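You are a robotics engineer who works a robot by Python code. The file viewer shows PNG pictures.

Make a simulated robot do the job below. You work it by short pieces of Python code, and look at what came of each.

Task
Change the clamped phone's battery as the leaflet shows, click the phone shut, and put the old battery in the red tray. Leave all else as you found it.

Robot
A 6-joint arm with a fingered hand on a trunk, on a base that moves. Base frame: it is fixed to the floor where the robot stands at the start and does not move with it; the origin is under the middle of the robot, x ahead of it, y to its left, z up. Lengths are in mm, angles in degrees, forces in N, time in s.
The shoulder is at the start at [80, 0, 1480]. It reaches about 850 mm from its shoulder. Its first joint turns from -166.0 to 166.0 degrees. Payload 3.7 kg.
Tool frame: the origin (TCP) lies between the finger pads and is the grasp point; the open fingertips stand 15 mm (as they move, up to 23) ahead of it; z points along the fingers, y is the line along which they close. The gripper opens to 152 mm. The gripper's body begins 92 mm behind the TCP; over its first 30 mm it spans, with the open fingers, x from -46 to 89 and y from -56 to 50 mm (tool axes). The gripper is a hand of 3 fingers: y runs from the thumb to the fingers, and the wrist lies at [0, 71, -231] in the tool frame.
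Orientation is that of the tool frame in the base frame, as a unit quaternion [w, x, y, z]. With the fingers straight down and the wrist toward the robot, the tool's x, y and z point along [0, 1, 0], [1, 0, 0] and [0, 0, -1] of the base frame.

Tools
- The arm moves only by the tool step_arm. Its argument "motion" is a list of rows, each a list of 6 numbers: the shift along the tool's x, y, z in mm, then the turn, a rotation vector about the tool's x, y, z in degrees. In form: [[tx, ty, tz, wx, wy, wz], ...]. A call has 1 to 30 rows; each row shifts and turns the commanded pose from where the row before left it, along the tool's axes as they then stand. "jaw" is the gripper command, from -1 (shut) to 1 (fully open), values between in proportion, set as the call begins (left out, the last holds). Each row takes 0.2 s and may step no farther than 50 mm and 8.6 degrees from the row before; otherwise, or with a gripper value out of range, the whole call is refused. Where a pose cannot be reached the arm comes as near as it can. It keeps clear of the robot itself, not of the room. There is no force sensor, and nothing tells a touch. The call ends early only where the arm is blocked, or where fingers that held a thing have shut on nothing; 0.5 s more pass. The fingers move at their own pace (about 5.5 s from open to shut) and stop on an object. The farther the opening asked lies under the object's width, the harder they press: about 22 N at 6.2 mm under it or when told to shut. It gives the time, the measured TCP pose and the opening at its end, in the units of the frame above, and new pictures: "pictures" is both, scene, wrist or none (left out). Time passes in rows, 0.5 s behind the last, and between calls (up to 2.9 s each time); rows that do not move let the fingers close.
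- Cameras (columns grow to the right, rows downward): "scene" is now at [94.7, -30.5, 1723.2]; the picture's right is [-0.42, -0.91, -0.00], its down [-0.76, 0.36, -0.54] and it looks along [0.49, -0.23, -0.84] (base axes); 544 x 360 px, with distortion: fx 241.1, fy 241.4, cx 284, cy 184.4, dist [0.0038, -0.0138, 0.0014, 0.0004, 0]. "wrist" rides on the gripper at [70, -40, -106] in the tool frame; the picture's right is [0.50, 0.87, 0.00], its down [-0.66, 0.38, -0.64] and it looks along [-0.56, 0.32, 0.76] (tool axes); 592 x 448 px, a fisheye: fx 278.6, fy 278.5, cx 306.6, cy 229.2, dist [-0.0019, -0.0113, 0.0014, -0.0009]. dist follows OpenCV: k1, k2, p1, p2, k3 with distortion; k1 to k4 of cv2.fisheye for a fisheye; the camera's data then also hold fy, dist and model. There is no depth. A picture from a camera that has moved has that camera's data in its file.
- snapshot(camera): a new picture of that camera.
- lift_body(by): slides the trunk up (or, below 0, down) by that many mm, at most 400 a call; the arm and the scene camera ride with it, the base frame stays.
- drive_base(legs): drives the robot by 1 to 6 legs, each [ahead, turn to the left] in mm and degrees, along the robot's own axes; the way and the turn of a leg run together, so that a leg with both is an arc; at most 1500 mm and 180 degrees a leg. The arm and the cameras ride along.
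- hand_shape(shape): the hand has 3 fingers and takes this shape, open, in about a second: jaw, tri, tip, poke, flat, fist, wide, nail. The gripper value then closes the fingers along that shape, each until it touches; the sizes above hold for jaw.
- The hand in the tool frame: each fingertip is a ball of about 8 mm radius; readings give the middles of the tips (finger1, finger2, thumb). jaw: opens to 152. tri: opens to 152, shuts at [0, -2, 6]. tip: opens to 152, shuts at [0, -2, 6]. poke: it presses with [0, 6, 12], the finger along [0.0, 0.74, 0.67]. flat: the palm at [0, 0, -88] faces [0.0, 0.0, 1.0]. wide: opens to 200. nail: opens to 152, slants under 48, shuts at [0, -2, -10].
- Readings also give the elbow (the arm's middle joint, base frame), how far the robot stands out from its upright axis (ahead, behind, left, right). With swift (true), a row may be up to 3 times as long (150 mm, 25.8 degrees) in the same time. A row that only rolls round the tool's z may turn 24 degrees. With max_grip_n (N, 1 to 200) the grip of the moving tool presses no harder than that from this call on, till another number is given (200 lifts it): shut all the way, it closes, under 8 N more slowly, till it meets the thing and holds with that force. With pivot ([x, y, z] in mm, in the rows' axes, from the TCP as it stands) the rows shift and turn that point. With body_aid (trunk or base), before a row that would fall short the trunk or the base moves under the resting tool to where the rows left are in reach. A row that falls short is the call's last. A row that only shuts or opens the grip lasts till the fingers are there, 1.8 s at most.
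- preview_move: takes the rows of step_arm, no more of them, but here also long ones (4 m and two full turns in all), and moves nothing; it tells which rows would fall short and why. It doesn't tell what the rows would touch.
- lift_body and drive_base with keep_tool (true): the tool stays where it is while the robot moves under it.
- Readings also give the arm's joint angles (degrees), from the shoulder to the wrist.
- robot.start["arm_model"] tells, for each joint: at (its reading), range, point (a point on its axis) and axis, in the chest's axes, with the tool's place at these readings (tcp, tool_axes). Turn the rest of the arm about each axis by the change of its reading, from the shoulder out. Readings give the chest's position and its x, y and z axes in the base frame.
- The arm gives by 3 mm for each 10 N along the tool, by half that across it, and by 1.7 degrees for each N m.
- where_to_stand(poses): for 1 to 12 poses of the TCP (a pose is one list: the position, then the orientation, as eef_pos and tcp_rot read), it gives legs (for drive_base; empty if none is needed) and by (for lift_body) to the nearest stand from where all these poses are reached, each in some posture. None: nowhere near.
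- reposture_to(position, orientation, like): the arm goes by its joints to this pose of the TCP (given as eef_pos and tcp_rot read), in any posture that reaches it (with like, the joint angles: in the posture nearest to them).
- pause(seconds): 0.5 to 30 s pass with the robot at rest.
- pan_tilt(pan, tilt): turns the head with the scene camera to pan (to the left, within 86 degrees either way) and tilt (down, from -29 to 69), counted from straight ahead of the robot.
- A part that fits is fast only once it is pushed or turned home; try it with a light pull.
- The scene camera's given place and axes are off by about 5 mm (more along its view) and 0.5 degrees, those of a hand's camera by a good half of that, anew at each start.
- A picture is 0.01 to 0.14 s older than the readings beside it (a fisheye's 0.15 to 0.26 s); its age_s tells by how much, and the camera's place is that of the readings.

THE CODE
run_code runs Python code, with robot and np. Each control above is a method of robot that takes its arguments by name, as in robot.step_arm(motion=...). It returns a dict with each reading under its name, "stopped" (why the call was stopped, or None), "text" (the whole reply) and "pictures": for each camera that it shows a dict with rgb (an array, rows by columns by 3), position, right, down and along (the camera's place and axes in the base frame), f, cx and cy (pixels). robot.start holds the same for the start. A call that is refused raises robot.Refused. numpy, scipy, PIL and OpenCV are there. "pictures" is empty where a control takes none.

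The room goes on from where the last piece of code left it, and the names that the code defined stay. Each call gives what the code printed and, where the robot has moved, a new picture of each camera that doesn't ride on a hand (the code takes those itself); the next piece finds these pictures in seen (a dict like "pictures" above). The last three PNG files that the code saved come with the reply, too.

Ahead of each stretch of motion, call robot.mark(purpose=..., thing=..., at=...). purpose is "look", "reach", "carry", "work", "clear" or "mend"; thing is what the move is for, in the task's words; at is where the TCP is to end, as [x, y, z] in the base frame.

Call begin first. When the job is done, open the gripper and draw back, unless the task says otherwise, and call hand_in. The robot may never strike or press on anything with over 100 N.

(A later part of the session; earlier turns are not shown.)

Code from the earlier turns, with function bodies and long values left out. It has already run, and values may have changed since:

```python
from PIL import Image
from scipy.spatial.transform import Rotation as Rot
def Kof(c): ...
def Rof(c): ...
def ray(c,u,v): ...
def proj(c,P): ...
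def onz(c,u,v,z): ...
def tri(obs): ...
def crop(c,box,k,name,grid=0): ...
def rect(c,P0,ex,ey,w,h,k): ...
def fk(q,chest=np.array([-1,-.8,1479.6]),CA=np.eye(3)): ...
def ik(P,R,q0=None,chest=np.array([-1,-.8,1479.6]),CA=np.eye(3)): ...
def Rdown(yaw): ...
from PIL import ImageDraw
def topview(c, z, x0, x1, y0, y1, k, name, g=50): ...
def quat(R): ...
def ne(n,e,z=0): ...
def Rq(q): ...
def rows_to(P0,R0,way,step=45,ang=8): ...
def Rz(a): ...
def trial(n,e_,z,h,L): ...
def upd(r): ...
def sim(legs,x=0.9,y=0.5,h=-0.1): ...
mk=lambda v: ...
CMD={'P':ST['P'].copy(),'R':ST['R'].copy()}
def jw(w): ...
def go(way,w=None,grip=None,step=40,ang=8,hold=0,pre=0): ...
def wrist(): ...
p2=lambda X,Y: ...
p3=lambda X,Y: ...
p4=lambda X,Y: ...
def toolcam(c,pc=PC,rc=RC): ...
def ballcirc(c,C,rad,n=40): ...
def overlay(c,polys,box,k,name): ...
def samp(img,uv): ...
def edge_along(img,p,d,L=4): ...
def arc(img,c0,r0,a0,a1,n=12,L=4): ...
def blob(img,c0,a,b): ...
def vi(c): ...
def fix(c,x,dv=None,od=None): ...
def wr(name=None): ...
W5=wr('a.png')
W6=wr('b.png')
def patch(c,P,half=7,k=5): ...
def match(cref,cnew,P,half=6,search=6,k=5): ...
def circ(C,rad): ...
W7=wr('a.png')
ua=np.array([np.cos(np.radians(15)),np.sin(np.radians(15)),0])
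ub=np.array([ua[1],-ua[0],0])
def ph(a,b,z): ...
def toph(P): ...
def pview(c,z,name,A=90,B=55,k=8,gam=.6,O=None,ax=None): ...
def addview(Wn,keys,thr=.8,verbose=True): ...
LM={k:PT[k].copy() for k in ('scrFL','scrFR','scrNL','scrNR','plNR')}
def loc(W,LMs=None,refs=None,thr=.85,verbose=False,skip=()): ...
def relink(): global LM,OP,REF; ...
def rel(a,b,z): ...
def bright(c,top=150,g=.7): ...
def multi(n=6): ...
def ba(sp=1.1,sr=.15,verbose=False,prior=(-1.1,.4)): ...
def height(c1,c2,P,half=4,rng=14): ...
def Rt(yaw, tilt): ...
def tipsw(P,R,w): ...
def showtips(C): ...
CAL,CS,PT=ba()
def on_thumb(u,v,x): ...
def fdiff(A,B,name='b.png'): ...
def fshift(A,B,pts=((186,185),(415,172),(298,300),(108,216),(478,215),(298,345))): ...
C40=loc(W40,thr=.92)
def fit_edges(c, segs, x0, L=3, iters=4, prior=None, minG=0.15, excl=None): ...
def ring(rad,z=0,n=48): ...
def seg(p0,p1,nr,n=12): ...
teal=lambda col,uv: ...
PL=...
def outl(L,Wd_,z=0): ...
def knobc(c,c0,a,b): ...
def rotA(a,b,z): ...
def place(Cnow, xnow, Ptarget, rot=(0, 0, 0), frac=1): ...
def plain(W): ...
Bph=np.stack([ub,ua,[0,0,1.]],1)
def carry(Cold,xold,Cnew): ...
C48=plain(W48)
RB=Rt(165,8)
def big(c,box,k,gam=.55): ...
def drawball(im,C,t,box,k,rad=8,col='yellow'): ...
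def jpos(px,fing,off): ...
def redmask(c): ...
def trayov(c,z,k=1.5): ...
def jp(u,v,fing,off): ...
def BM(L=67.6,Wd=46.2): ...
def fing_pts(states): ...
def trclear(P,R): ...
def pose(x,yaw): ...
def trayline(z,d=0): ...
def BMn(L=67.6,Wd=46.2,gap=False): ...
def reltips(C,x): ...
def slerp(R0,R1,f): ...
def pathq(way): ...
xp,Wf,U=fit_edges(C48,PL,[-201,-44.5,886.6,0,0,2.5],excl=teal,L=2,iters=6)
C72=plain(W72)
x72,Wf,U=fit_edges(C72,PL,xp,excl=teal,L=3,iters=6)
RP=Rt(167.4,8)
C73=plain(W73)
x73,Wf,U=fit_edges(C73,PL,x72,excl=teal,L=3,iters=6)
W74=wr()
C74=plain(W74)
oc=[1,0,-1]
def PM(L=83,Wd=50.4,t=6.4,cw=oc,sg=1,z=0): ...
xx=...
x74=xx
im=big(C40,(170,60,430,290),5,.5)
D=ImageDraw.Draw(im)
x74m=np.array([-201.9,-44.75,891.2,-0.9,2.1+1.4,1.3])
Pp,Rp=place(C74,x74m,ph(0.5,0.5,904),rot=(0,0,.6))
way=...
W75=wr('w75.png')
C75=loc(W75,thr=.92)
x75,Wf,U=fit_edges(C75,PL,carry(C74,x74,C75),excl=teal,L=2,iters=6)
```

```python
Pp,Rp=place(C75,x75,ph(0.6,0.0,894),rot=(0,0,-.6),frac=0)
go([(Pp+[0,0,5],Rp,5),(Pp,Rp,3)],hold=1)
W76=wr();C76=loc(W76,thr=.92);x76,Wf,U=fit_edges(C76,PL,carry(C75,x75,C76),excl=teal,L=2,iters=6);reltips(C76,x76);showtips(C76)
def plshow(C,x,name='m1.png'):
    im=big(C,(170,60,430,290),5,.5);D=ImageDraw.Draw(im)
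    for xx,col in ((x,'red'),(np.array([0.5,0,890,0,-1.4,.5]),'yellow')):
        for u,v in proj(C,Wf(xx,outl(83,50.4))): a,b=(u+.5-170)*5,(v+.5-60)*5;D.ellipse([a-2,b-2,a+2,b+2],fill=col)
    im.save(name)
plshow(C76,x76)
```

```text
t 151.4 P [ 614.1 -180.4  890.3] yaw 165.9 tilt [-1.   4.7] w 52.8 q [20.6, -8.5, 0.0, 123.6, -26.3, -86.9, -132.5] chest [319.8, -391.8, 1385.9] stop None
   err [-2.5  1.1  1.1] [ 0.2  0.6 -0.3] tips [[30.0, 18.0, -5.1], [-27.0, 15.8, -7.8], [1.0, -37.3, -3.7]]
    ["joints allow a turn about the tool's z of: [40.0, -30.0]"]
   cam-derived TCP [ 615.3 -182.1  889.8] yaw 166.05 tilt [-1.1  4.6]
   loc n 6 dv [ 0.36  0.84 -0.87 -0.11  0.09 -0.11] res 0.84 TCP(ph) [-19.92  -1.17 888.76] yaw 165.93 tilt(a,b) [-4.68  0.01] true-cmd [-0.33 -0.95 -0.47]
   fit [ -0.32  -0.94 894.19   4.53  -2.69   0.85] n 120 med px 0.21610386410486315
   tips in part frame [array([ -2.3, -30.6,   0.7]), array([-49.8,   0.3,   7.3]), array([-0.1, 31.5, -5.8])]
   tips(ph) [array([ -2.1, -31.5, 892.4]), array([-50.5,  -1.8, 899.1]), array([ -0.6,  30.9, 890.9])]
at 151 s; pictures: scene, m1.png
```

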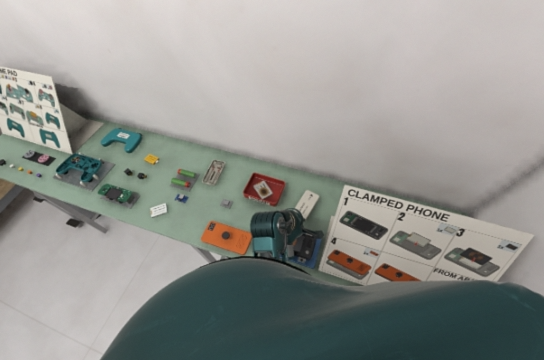

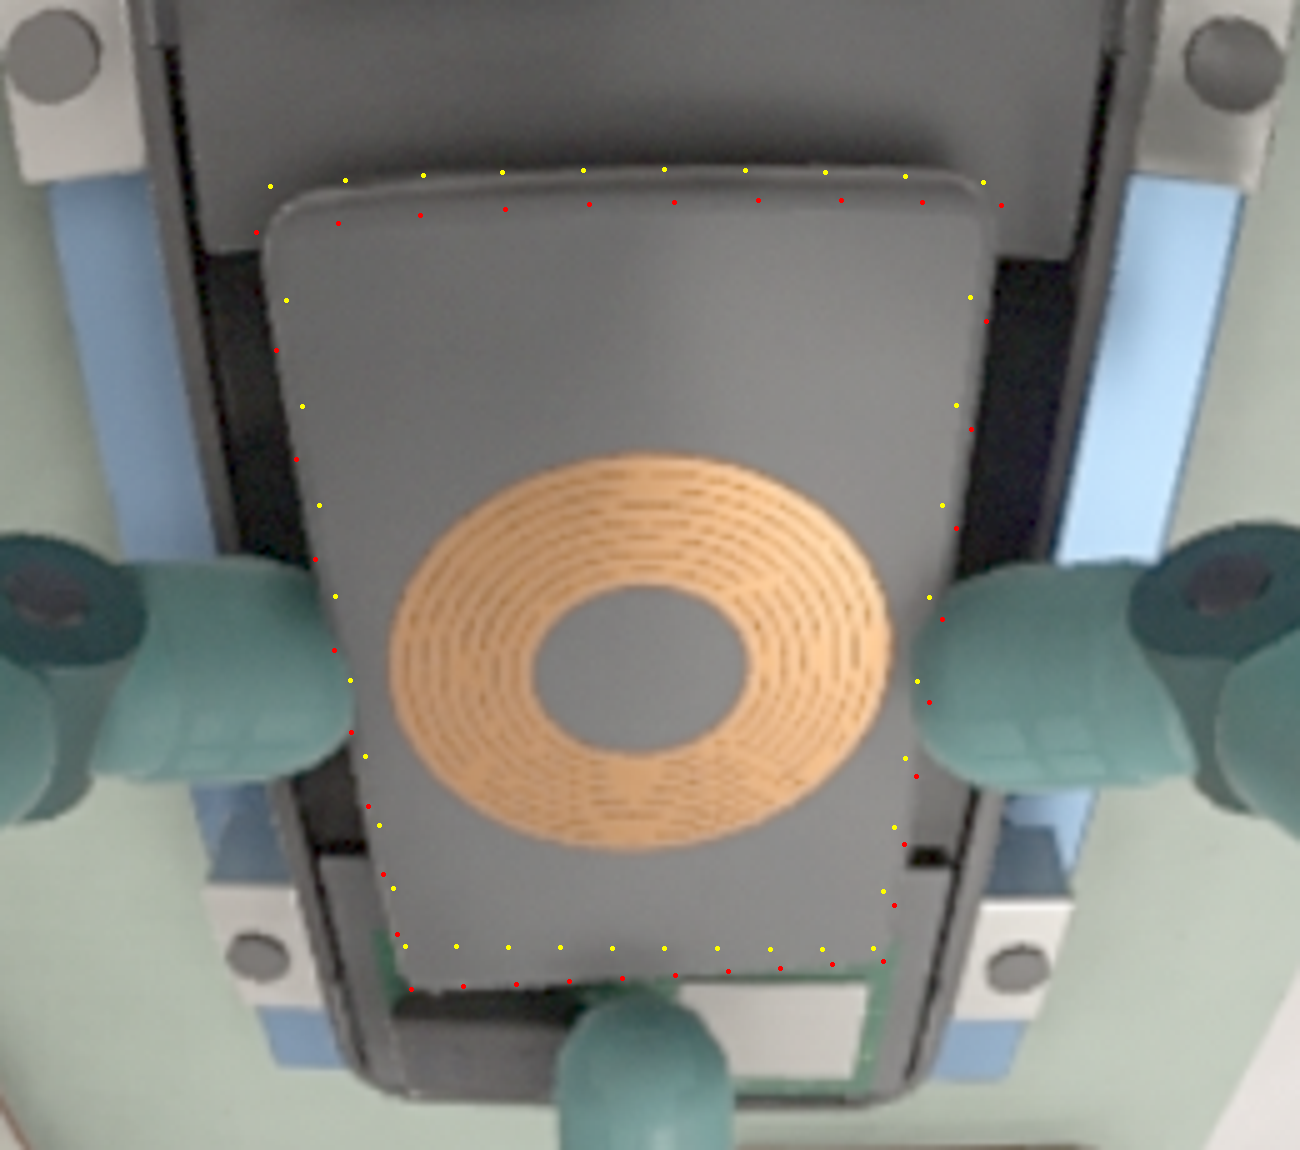

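```python
go([(rel(.8,.8,-2.2),CMD['R'],3)],hold=1)
W77=wr();C77=loc(W77,thr=.92);x77,Wf,U=fit_edges(C77,PL,carry(C76,x76,C77),excl=teal,L=2,iters=6);reltips(C77,x77);showtips(C77)
plshow(C77,x77)
```

```text
t 152.3 P [ 615.7 -182.4  889.9] yaw 165.9 tilt [-1.2  4.5] w 49.4 q [20.9, -8.5, 0.0, 123.2, -26.2, -86.5, -132.6] chest [319.6, -391.8, 1385.9] stop None
   err [-1.9 -0.3  2.9] [-0.   0.7 -0.3] tips [[31.0, 18.7, -5.6], [-25.1, 13.7, -8.5], [1.0, -37.3, -3.7]]
    ["joints allow a turn about the tool's z of: [40.0, -30.0]"]
   cam-derived TCP [ 616.3 -181.7  887.5] yaw 166.03 tilt [-1.1  4.6]
   loc n 7 dv [ 0.25 -0.51 -0.18 -0.09  0.09 -0.15] res 0.94 TCP(ph) [-18.79  -0.44 887.26] yaw 165.88 tilt(a,b) [-4.69  0.03] true-cmd [-0.   -1.02  0.23]
   fit [  0.85  -0.3  892.59   5.66  -1.62   1.07] n 120 med px 0.19462960681104327
   tips in part frame [array([ -1.9, -31.5,   1.9]), array([-47.3,   1.6,   6.7]), array([ 0.1, 31.5, -6.3])]
   tips(ph) [array([ -0.5, -31.9, 891.4]), array([-46.6,  -0.2, 898.1]), array([  0.5,  31.6, 889.4])]
at 152 s; pictures: scene, m1.png
```

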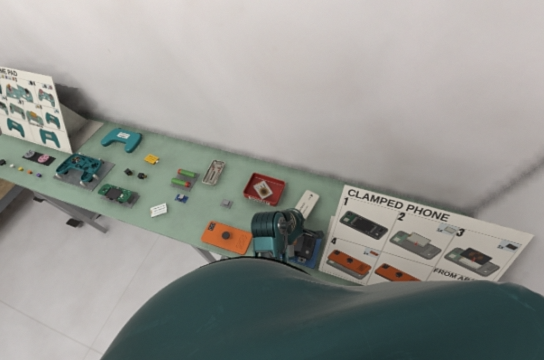

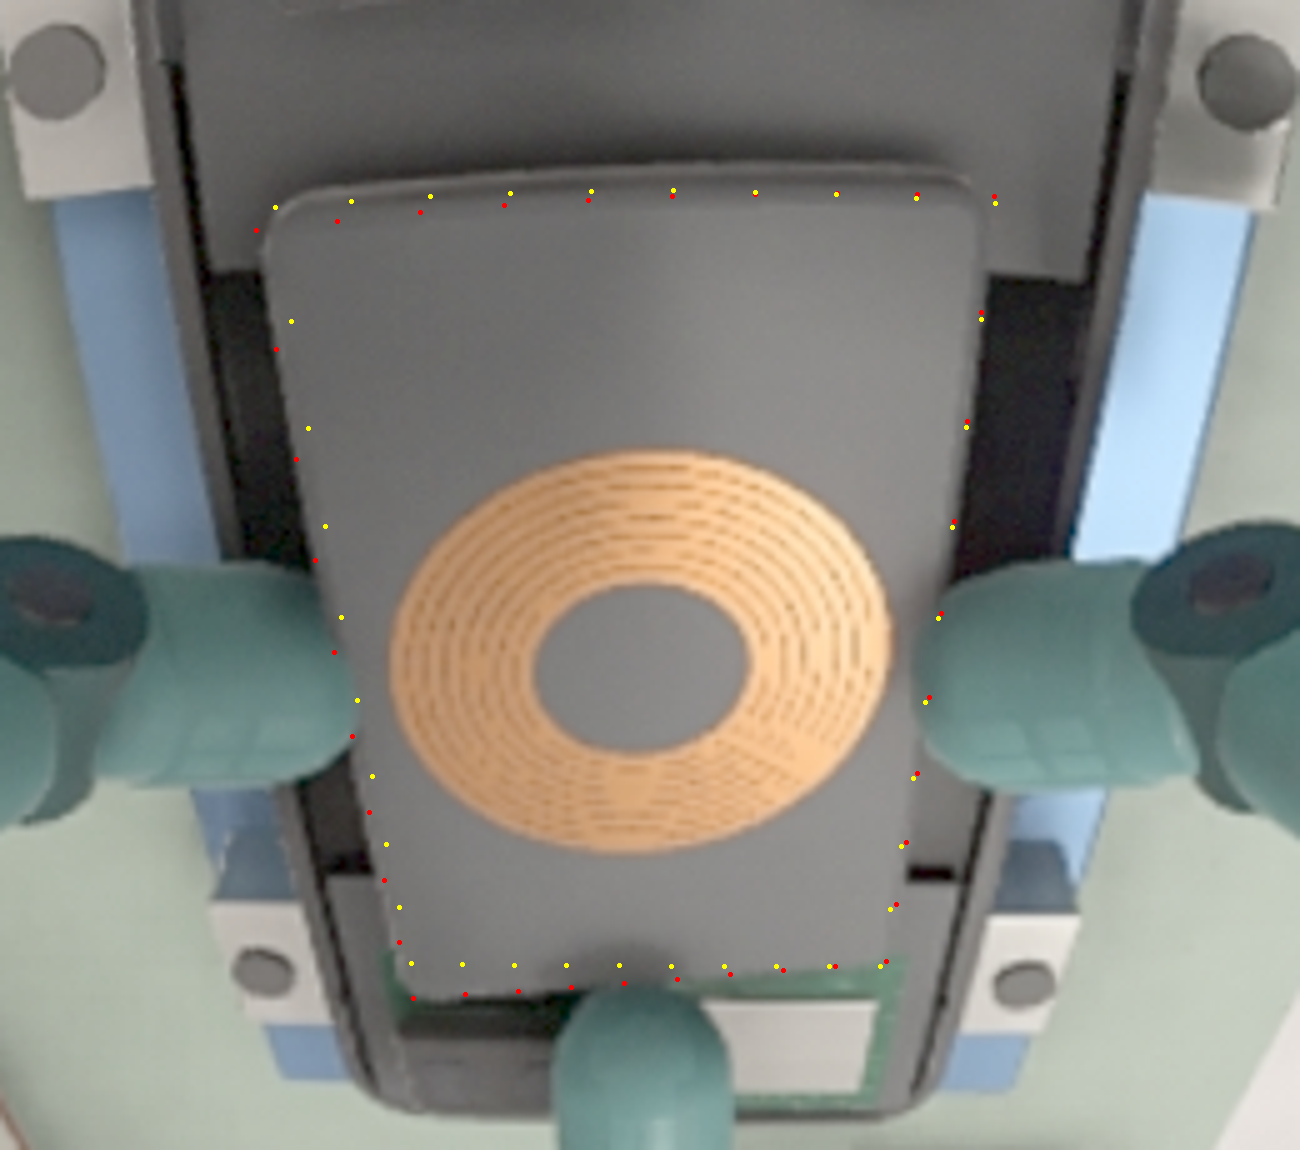

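```python
robot.mark(purpose='clear',thing='the coil plate',at=[float(v) for v in rel(0,0,4.5)])
go([(rel(0,.2,.3),CMD['R'],3),(rel(0,1,4.5),CMD['R'],2.2)],w=64,hold=1)
W78=wr();C78=loc(W78,thr=.92);x78,Wf,U=fit_edges(C78,PL,[.6,0,891,0,-1.5,1],excl=teal,L=2.5,iters=6);reltips(C78,x78);showtips(C78)
plshow(C78,x78)
```

```text
t 154.5 P [ 620.7 -179.1  896.4] yaw 166.0 tilt [-1.1  4.5] w 64.9 q [20.9, -7.2, 0.0, 123.8, -26.2, -88.1, -133.4] chest [319.7, -391.6, 1385.9] stop None
   err [2.1 2.7 4.9] [ 0.   0.6 -0.2] tips [[36.4, 20.6, 3.9], [-35.0, 19.9, 1.3], [0.0, -40.0, 1.0]]
    ["joints allow a turn about the tool's z of: [40.0, -30.0]"]
   cam-derived TCP [ 621.1 -180.4  895.6] yaw 166.06 tilt [-1.1  4.5]
   loc n 8 dv [-0.27  0.85 -0.3  -0.11  0.13 -0.15] res 0.69 TCP(ph) [-20.2    4.34 895.22] yaw 165.91 tilt(a,b) [-4.55 -0.  ] true-cmd [-1.41  2.76  3.7 ]
   fit [  0.89   1.41 891.37   2.44  -1.89   0.67] n 120 med px 0.19634203436754896
   tips in part frame [array([ -0.1, -32.8,  -0.4]), array([-61.1,   3.6,   7.6]), array([-1.3, 37.9, -0.3])]
   tips(ph) [array([  1.2, -31.4, 889.6]), array([-60.4,   4. , 897.1]), array([ -0.8,  39.3, 892.7])]
at 155 s; pictures: scene, m1.png
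```

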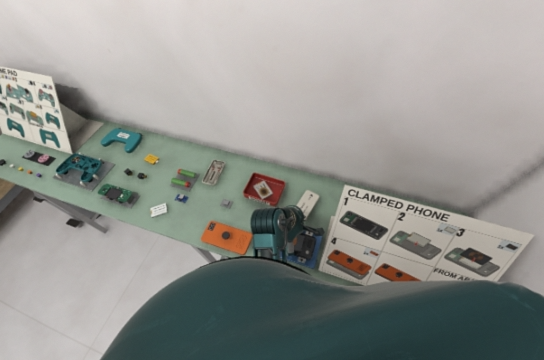

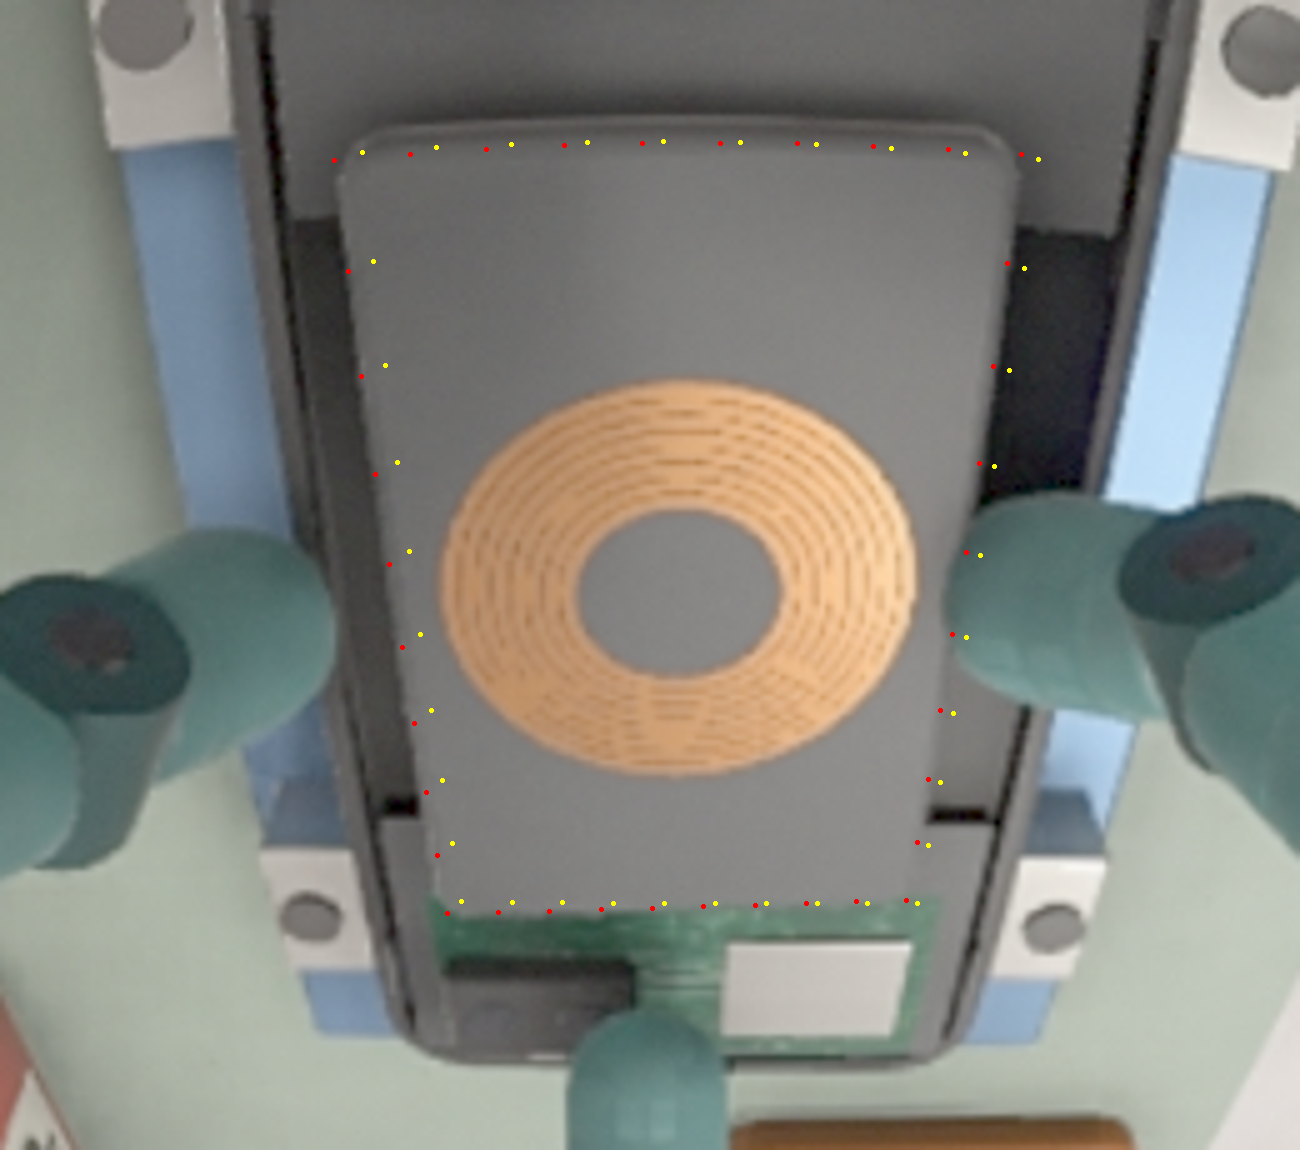

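```python
Pg=ph(-11,1.4,886)
robot.mark(purpose='work',thing='the coil plate',at=[float(v) for v in Pg])
go([(rel(0,0,12),CMD['R'],6)])
go([(ph(-11,1.4,903),RB,2.5),(ph(-11,1.4,895),RB,3)],w=27,grip=200,hold=1)
W79=wr();C79=loc(W79,thr=.92);x79,Wf,U=fit_edges(C79,PL,[.6,1,891,0,-1.5,1],excl=teal,L=2.5,iters=6);reltips(C79,x79);showtips(C79)
plshow(C79,x79)
```

```text
t 155.4 P [ 619.  -179.6  904.7] yaw 166.0 tilt [-1.   4.6] w 64.2 q [21.0, -7.1, 0.0, 125.6, -26.1, -89.7, -134.2] chest [319.6, -391.8, 1385.9] stop None
   err [0.4 2.2 1.2] [ 0.1  0.5 -0.2] tips [[38.2, 20.9, 2.5], [-35.0, 19.9, 1.3], [0.0, -40.0, 1.0]]
    ["joints allow a turn about the tool's z of: [40.0, -30.0]"]
t 157.1 P [ 619.9 -187.7  895.6] yaw 165.1 tilt [-2.5  7.6] w 26.7 q [25.8, -8.3, 0.0, 125.1, -21.4, -87.1, -135.1] chest [319.8, -391.8, 1385.9] stop None
   err [-0.5  1.7  0.6] [-0.1  0.5 -0.1] tips [[17.4, 11.0, -10.3], [-19.2, 11.2, -10.1], [0.1, -22.5, -9.9]]
    ["joints allow a turn about the tool's z of: [40.0, -30.0]"]
   cam-derived TCP [ 621.1 -188.6  895.3] yaw 165.13 tilt [-2.6  7.6]
   loc n 8 dv [-0.58 -0.19  1.98 -0.14  0.08 -0.06] res 0.52 TCP(ph) [-11.39   1.55 897.04] yaw 165.06 tilt(a,b) [-7.86 -0.68] true-cmd [-0.39  0.15  2.04]
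   fit [  1.03   0.4  891.78   0.23  -1.74   1.49] n 98 med px 0.1911008861216609
   tips in part frame [array([ -1.6, -16.9,  14.5]), array([-32.4,   2.2,  19.3]), array([ 1.2, 20.7, 13.2])]
   tips(ph) [array([ -0.6, -16.6, 906.1]), array([-32. ,   1.7, 910.1]), array([  1.2,  21.1, 905. ])]
at 157 s; pictures: scene, m1.png
```

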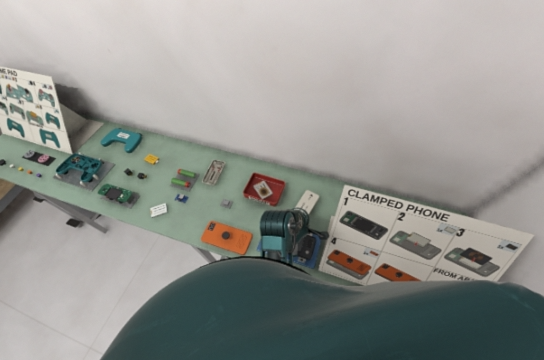

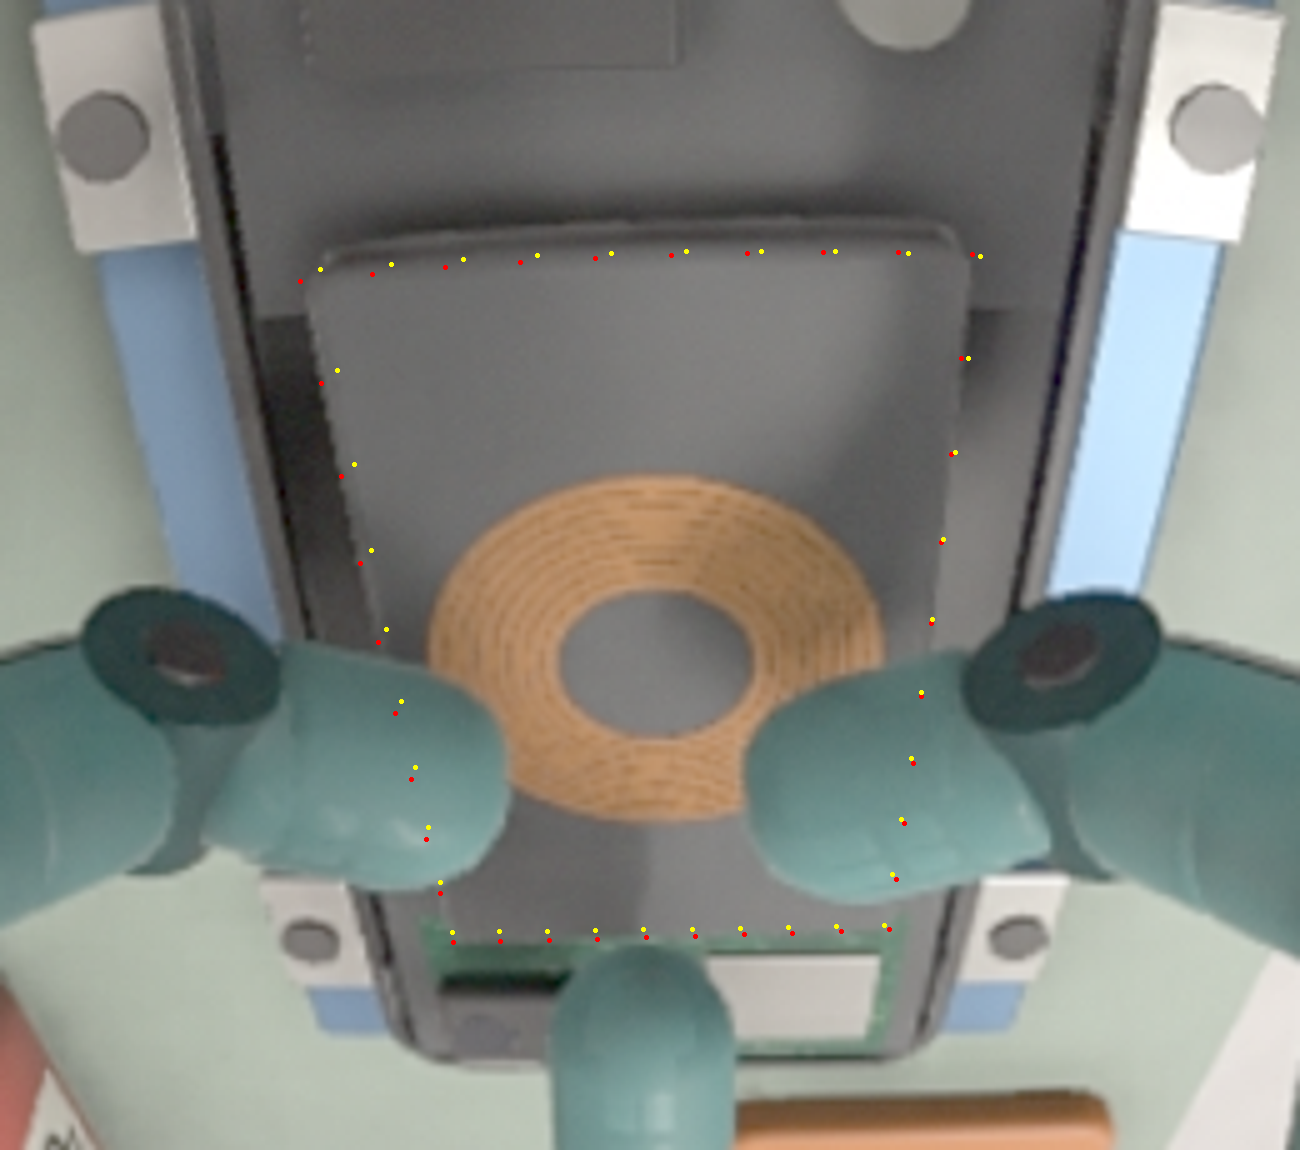

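```python
go([(ph(-11,0,890),RB,5),(ph(-11.2,-0.5,883.8),RB,3)],hold=1)
W80=wr();C80=loc(W80,thr=.92);x80,Wf,U=fit_edges(C80,PL,[.6,0,890,0,-1.5,1],excl=teal,L=2.5,iters=6);reltips(C80,x80);showtips(C80)
plshow(C80,x80)
```

```text
t 158.8 P [ 617.7 -188.3  887.7] yaw 165.1 tilt [-2.2  7.6] w 27.5 q [25.4, -9.0, 0.0, 123.8, -21.8, -85.2, -134.1] chest [318.8, -392.6, 1386.3] stop None
   err [-0.8  1.4  3.9] [-0.2  0.1 -0.1] tips [[19.2, 10.8, -10.1], [-19.2, 11.2, -10.1], [-0.2, -22.2, -10.6]]
    ["joints allow a turn about the tool's z of: [50.0, -30.0]"]
   cam-derived TCP [ 619.5 -189.3  887.9] yaw 165.17 tilt [-2.3  7.5]
   loc n 7 dv [-0.36  0.46 -1.13 -0.1   0.15 -0.16] res 0.65 TCP(ph) [-11.71   0.23 886.7 ] yaw 165.00 tilt(a,b) [-7.79 -0.42] true-cmd [-0.51  0.73  2.9 ]
   fit [  0.8   -0.03 890.29   0.19  -1.25   1.55] n 100 med px 0.21535894524376498
   tips in part frame [array([ -0.5, -18.6,   5.1]), array([-32.9,   1.3,  10.2]), array([ 0.5, 19.6,  5.2])]
   tips(ph) [array([  0.7, -18.7, 895.3]), array([-32.4,   0.3, 899.7]), array([  0.6,  19.6, 895.6])]
at 159 s; pictures: scene, m1.png
```

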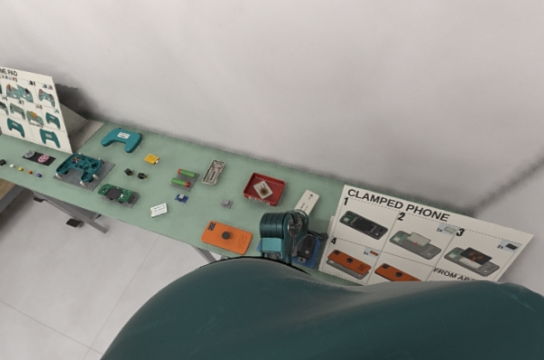

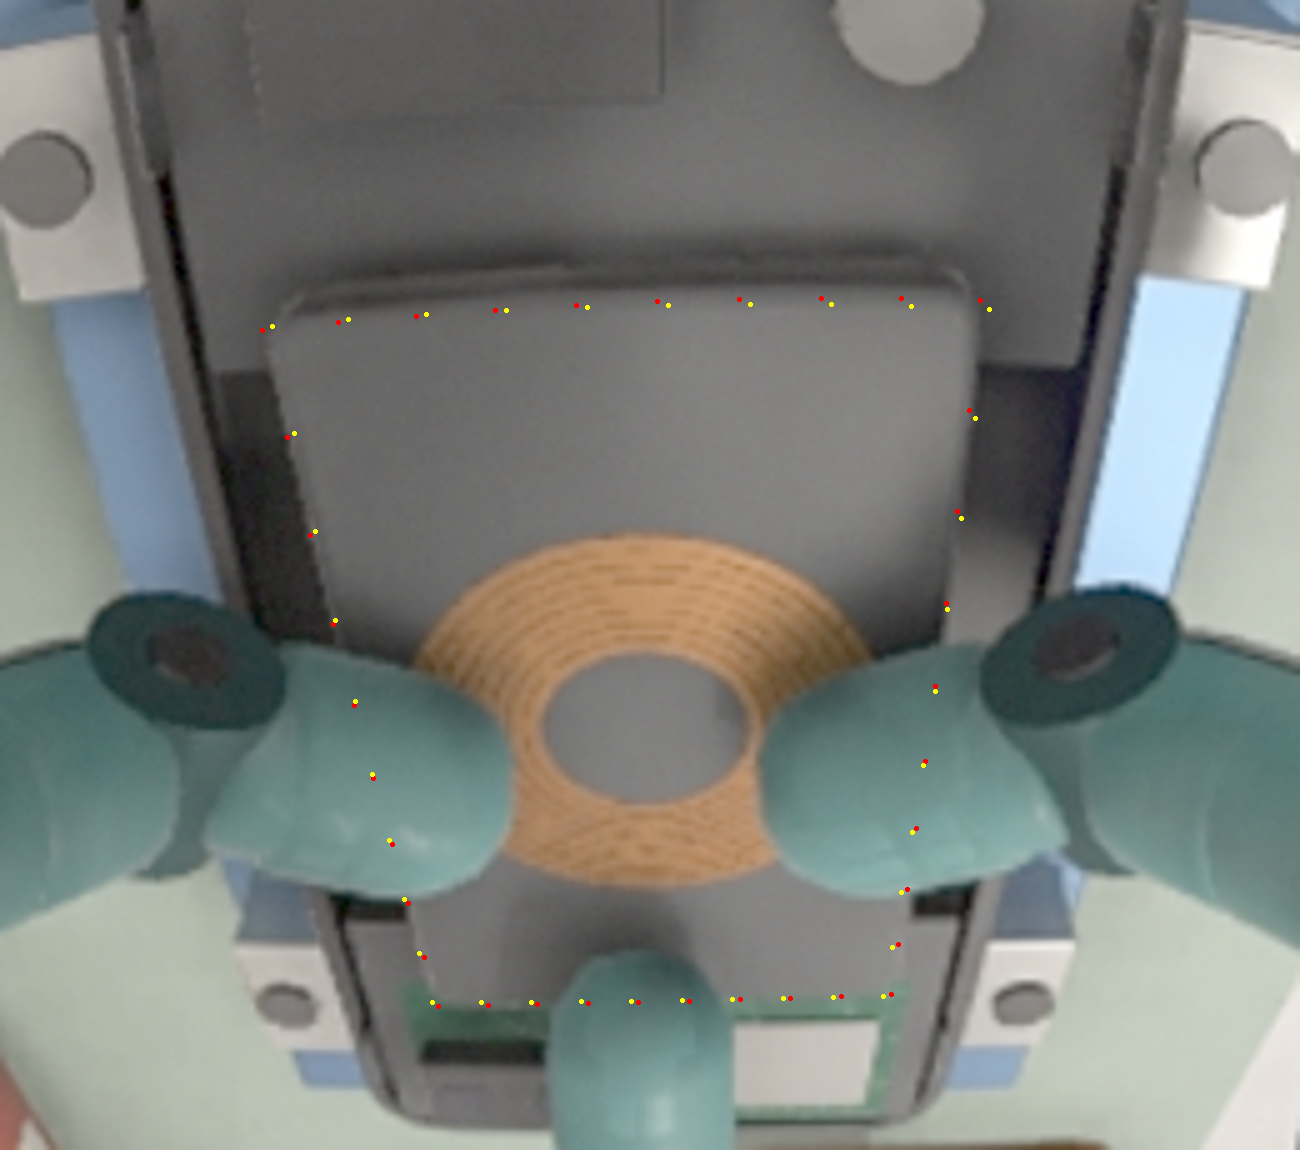

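```python
M=Image.new('RGB',(1500,1130))
for j,c in enumerate((W5,W6,W7)): M.paste(Image.fromarray(c['rgb']).resize((740,560),Image.LANCZOS),((j%2)*750,(j//2)*565))
M.paste(big(W80,(290,280,410,372),6,.7),(750,565))
M.save('m1.png')
for i in (5,6,7):
    c=plain(globals()['W%d'%i]);print(i,toph(c['P']))
print({k:toph(v) for k,v in LM.items()})
print(type(CS),len(CS))
```

```text
5 [ -1.7  -0.9 906.6]
6 [  2.3  -2.2 905.5]
7 [  0.1  -2.1 935.3]
{'scrFL': array([-52.1,  45.4, 881.7]), 'scrFR': array([ 52.1,  45. , 881. ]), 'scrNL': array([-52.2, -44.8, 882.2]), 'scrNR': array([ 52.2, -45.6, 882. ]), 'plNR': array([ 93.2, -55.3, 866.6]), 'shield': array([-52.6, -26.2, 884.5]), 'shield2': array([-69.8,  -5.3, 884.7]), 'cam': array([-63.7,  11. , 888.6]), 'motor': array([ 61.6, -17.9, 885.6]), 'blkNR': array([ 62.4, -48.8, 882. ]), 'cornFR': array([ 75. ,  32.5, 882.2])}
<class 'list'> 12
at 159 s; pictures: m1.png
```

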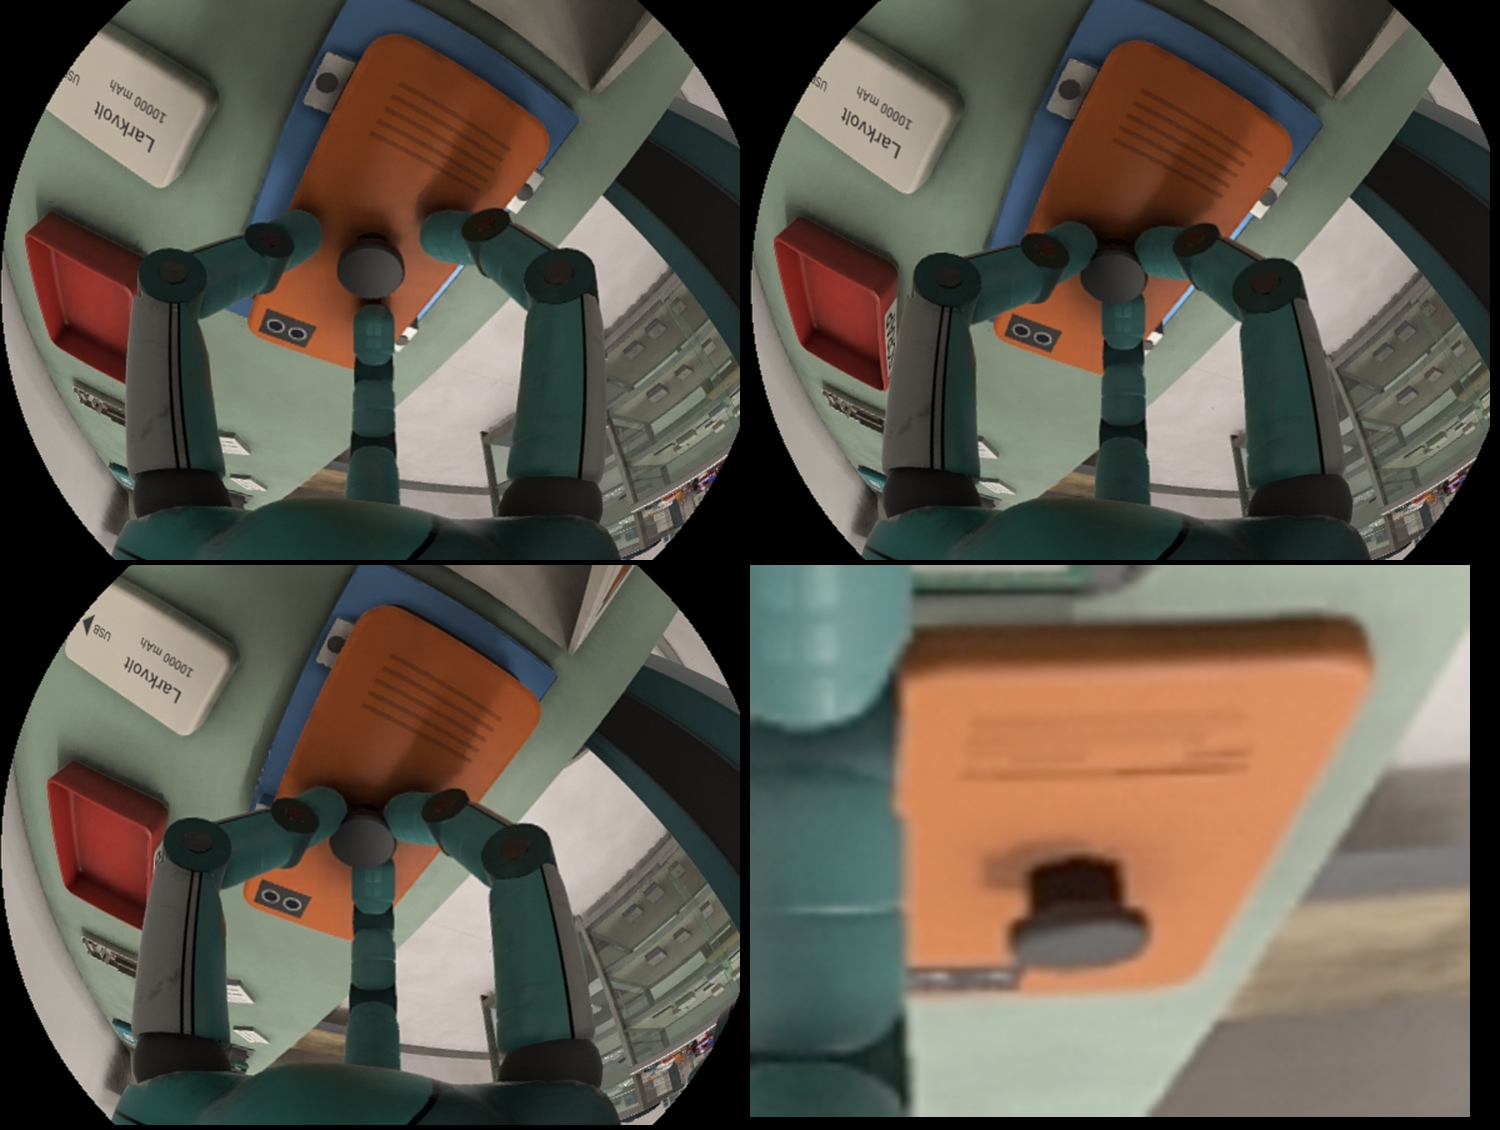

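```python
Pg=ph(-13,-0.5,898)
robot.mark(purpose='clear',thing='the coil plate',at=[float(v) for v in Pg])
go([(Pg,RB,8)],w=44,hold=1)
W81=wr();C81=loc(W81,thr=.92);x81,Wf,U=fit_edges(C81,PL,[.6,0,890,0,-1.5,1],excl=teal,L=2.5,iters=6)
plshow(C81,x81)
pview(CS[4],892.2,'m2.png',A=100,B=60,k=7,gam=.7)
pview(C81,882,'m3.png',A=100,B=65,k=7,gam=.7)
```

```text
t 159.7 P [ 617.1 -186.8  897.8] yaw 165.1 tilt [-2.4  7.5] w 47.0 q [25.3, -8.4, 0.0, 125.6, -21.6, -87.7, -134.8] chest [319.4, -392.9, 1386.0] stop None
   err [-1.   1.1 -0.2] [-0.2  0.4 -0.1] tips [[26.9, 15.7, -9.2], [-26.1, 14.9, -9.9], [-0.5, -31.7, -8.4]]
    ["joints allow a turn about the tool's z of: [40.0, -30.0]"]
   cam-derived TCP [ 619.3 -187.7  896.5] yaw 165.23 tilt [-2.6  7.6]
   loc n 7 dv [-0.23 -0.3  -0.54 -0.05  0.05 -0.21] res 0.7 TCP(ph) [-12.61   0.66 895.91] yaw 165.01 tilt(a,b) [-7.98 -0.53] true-cmd [ 0.39  1.16 -2.09]
   fit [  0.47   0.04 889.65  -0.15  -1.13   1.71] n 119 med px 0.17542705840055314
at 160 s; pictures: scene, m1.png, m2.png, m3.png
```

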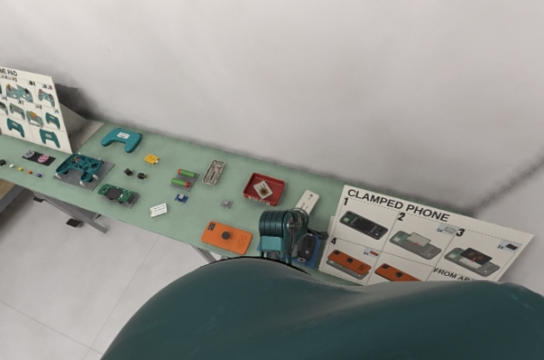

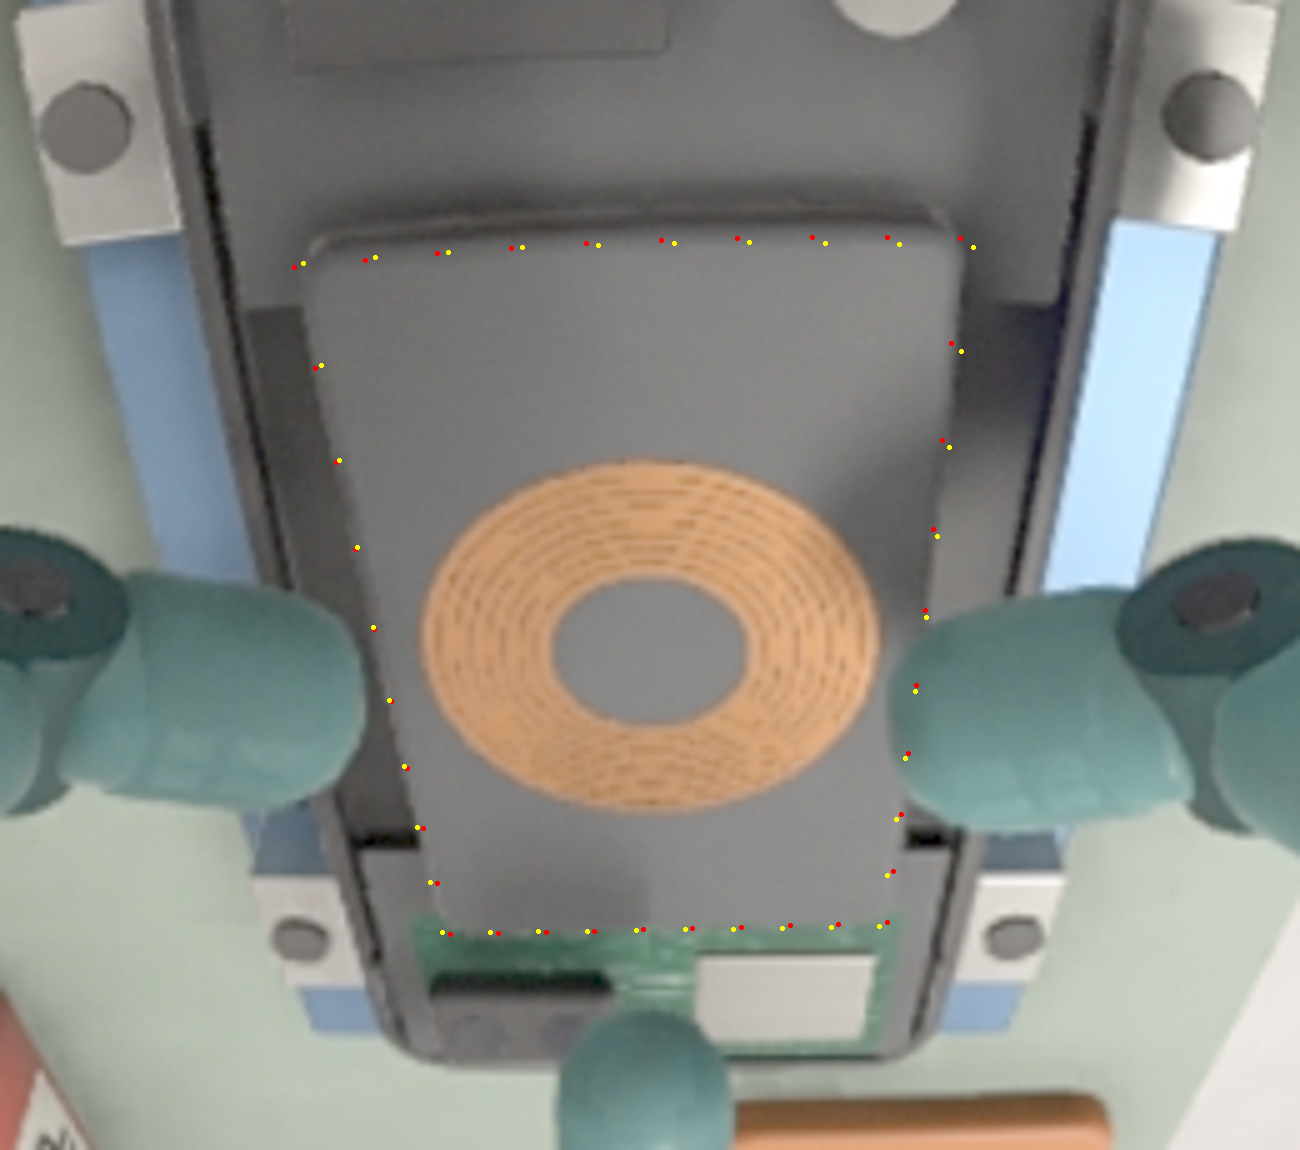

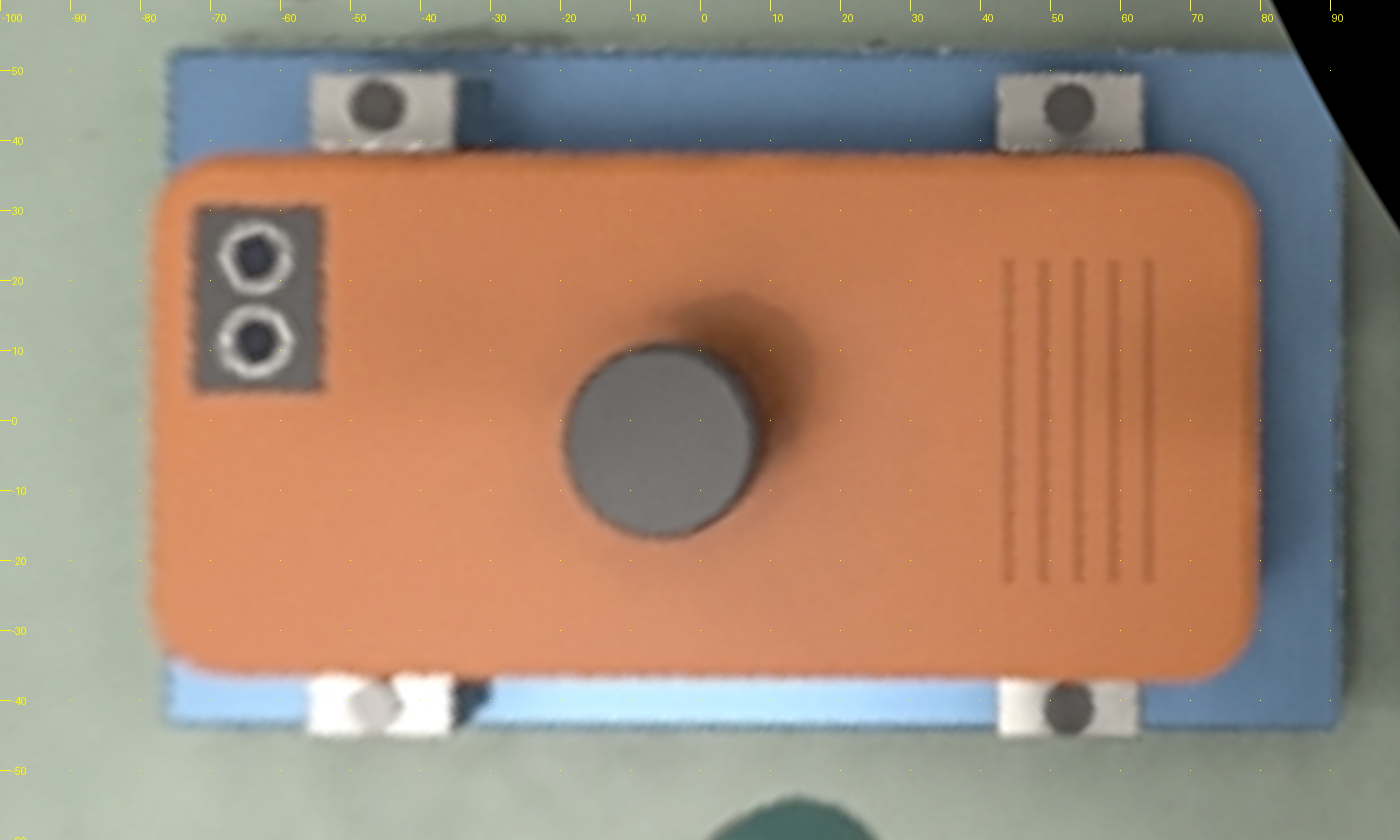

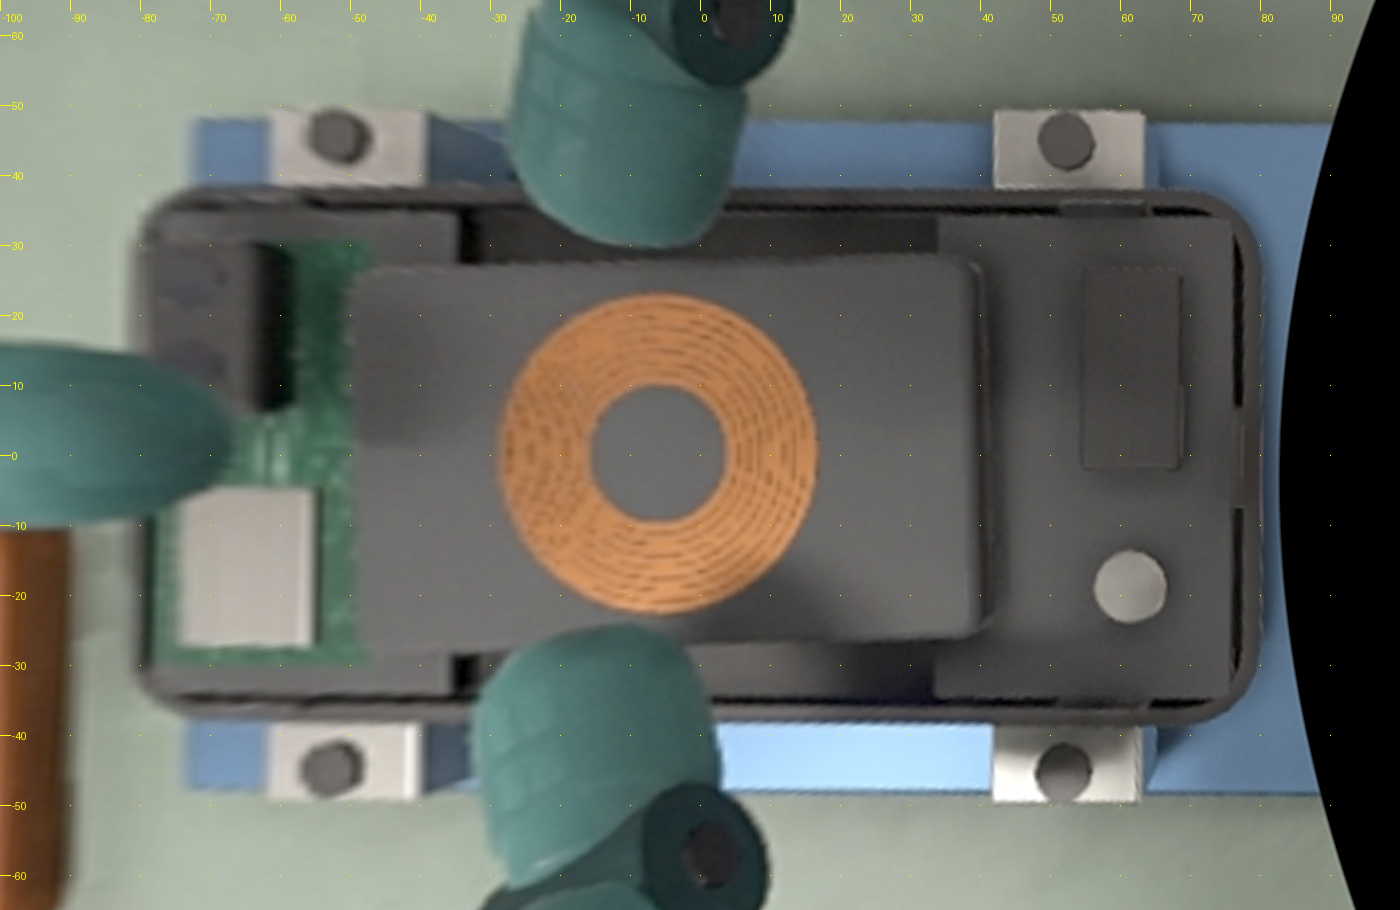

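```python
RK=Rdown(165)
Pg=ph(-205,-44.5,868)
robot.mark(purpose='reach',thing='the back cover',at=[float(v) for v in Pg])
way=[(ph(-40,-6,908),slerp(RB,RK,.15),30),(ph(-185,-41,900),RK,38),(Pg+[0,0,16],RK,14)]
print(pathq(way))
go(way,hold=2)
W82=wr('w82.png');C82=plain(W82);showtips(C82)
pview(C82,868.5,'m2.png',A=100,B=60,k=7,gam=.7,O=ph(-205,-44.5,0))
```

```text
[(126, -92, np.float64(0.0)), (124, -96, np.float64(0.0)), (120, -100, np.float64(0.0)), (114, -104, np.float64(0.0)), (108, -107, np.float64(0.0)), (105, -106, np.float64(0.0)), (102, -105, np.float64(0.0))]
t 161.7 P [525.3 -13.4 884.8] yaw 164.7 tilt [-0.6  0.2] w 43.0 q [-16.0, 8.8, 0.0, 102.2, -41.3, -105.5, -104.5] chest [319.3, -392.8, 1386.0] stop None
   err [-0.6  0.5  0.8] [ 0.2  0.6 -0.3] tips [[26.1, 14.5, -9.2], [-26.1, 14.9, -9.9], [1.1, -31.5, -10.8]]
    ["joints allow a turn about the tool's z of: [10.0, -70.0]"]
   cam-derived TCP [524.9 -13.  883.8] yaw 164.79 tilt [-0.5  0.2]
   tips(ph) [array([-190.8,  -70.8,  893.1]), array([-236.1,  -44.9,  893.9]), array([-189.3,  -18.5,  894.3])]
at 162 s; pictures: scene, w82.png, m2.png
```

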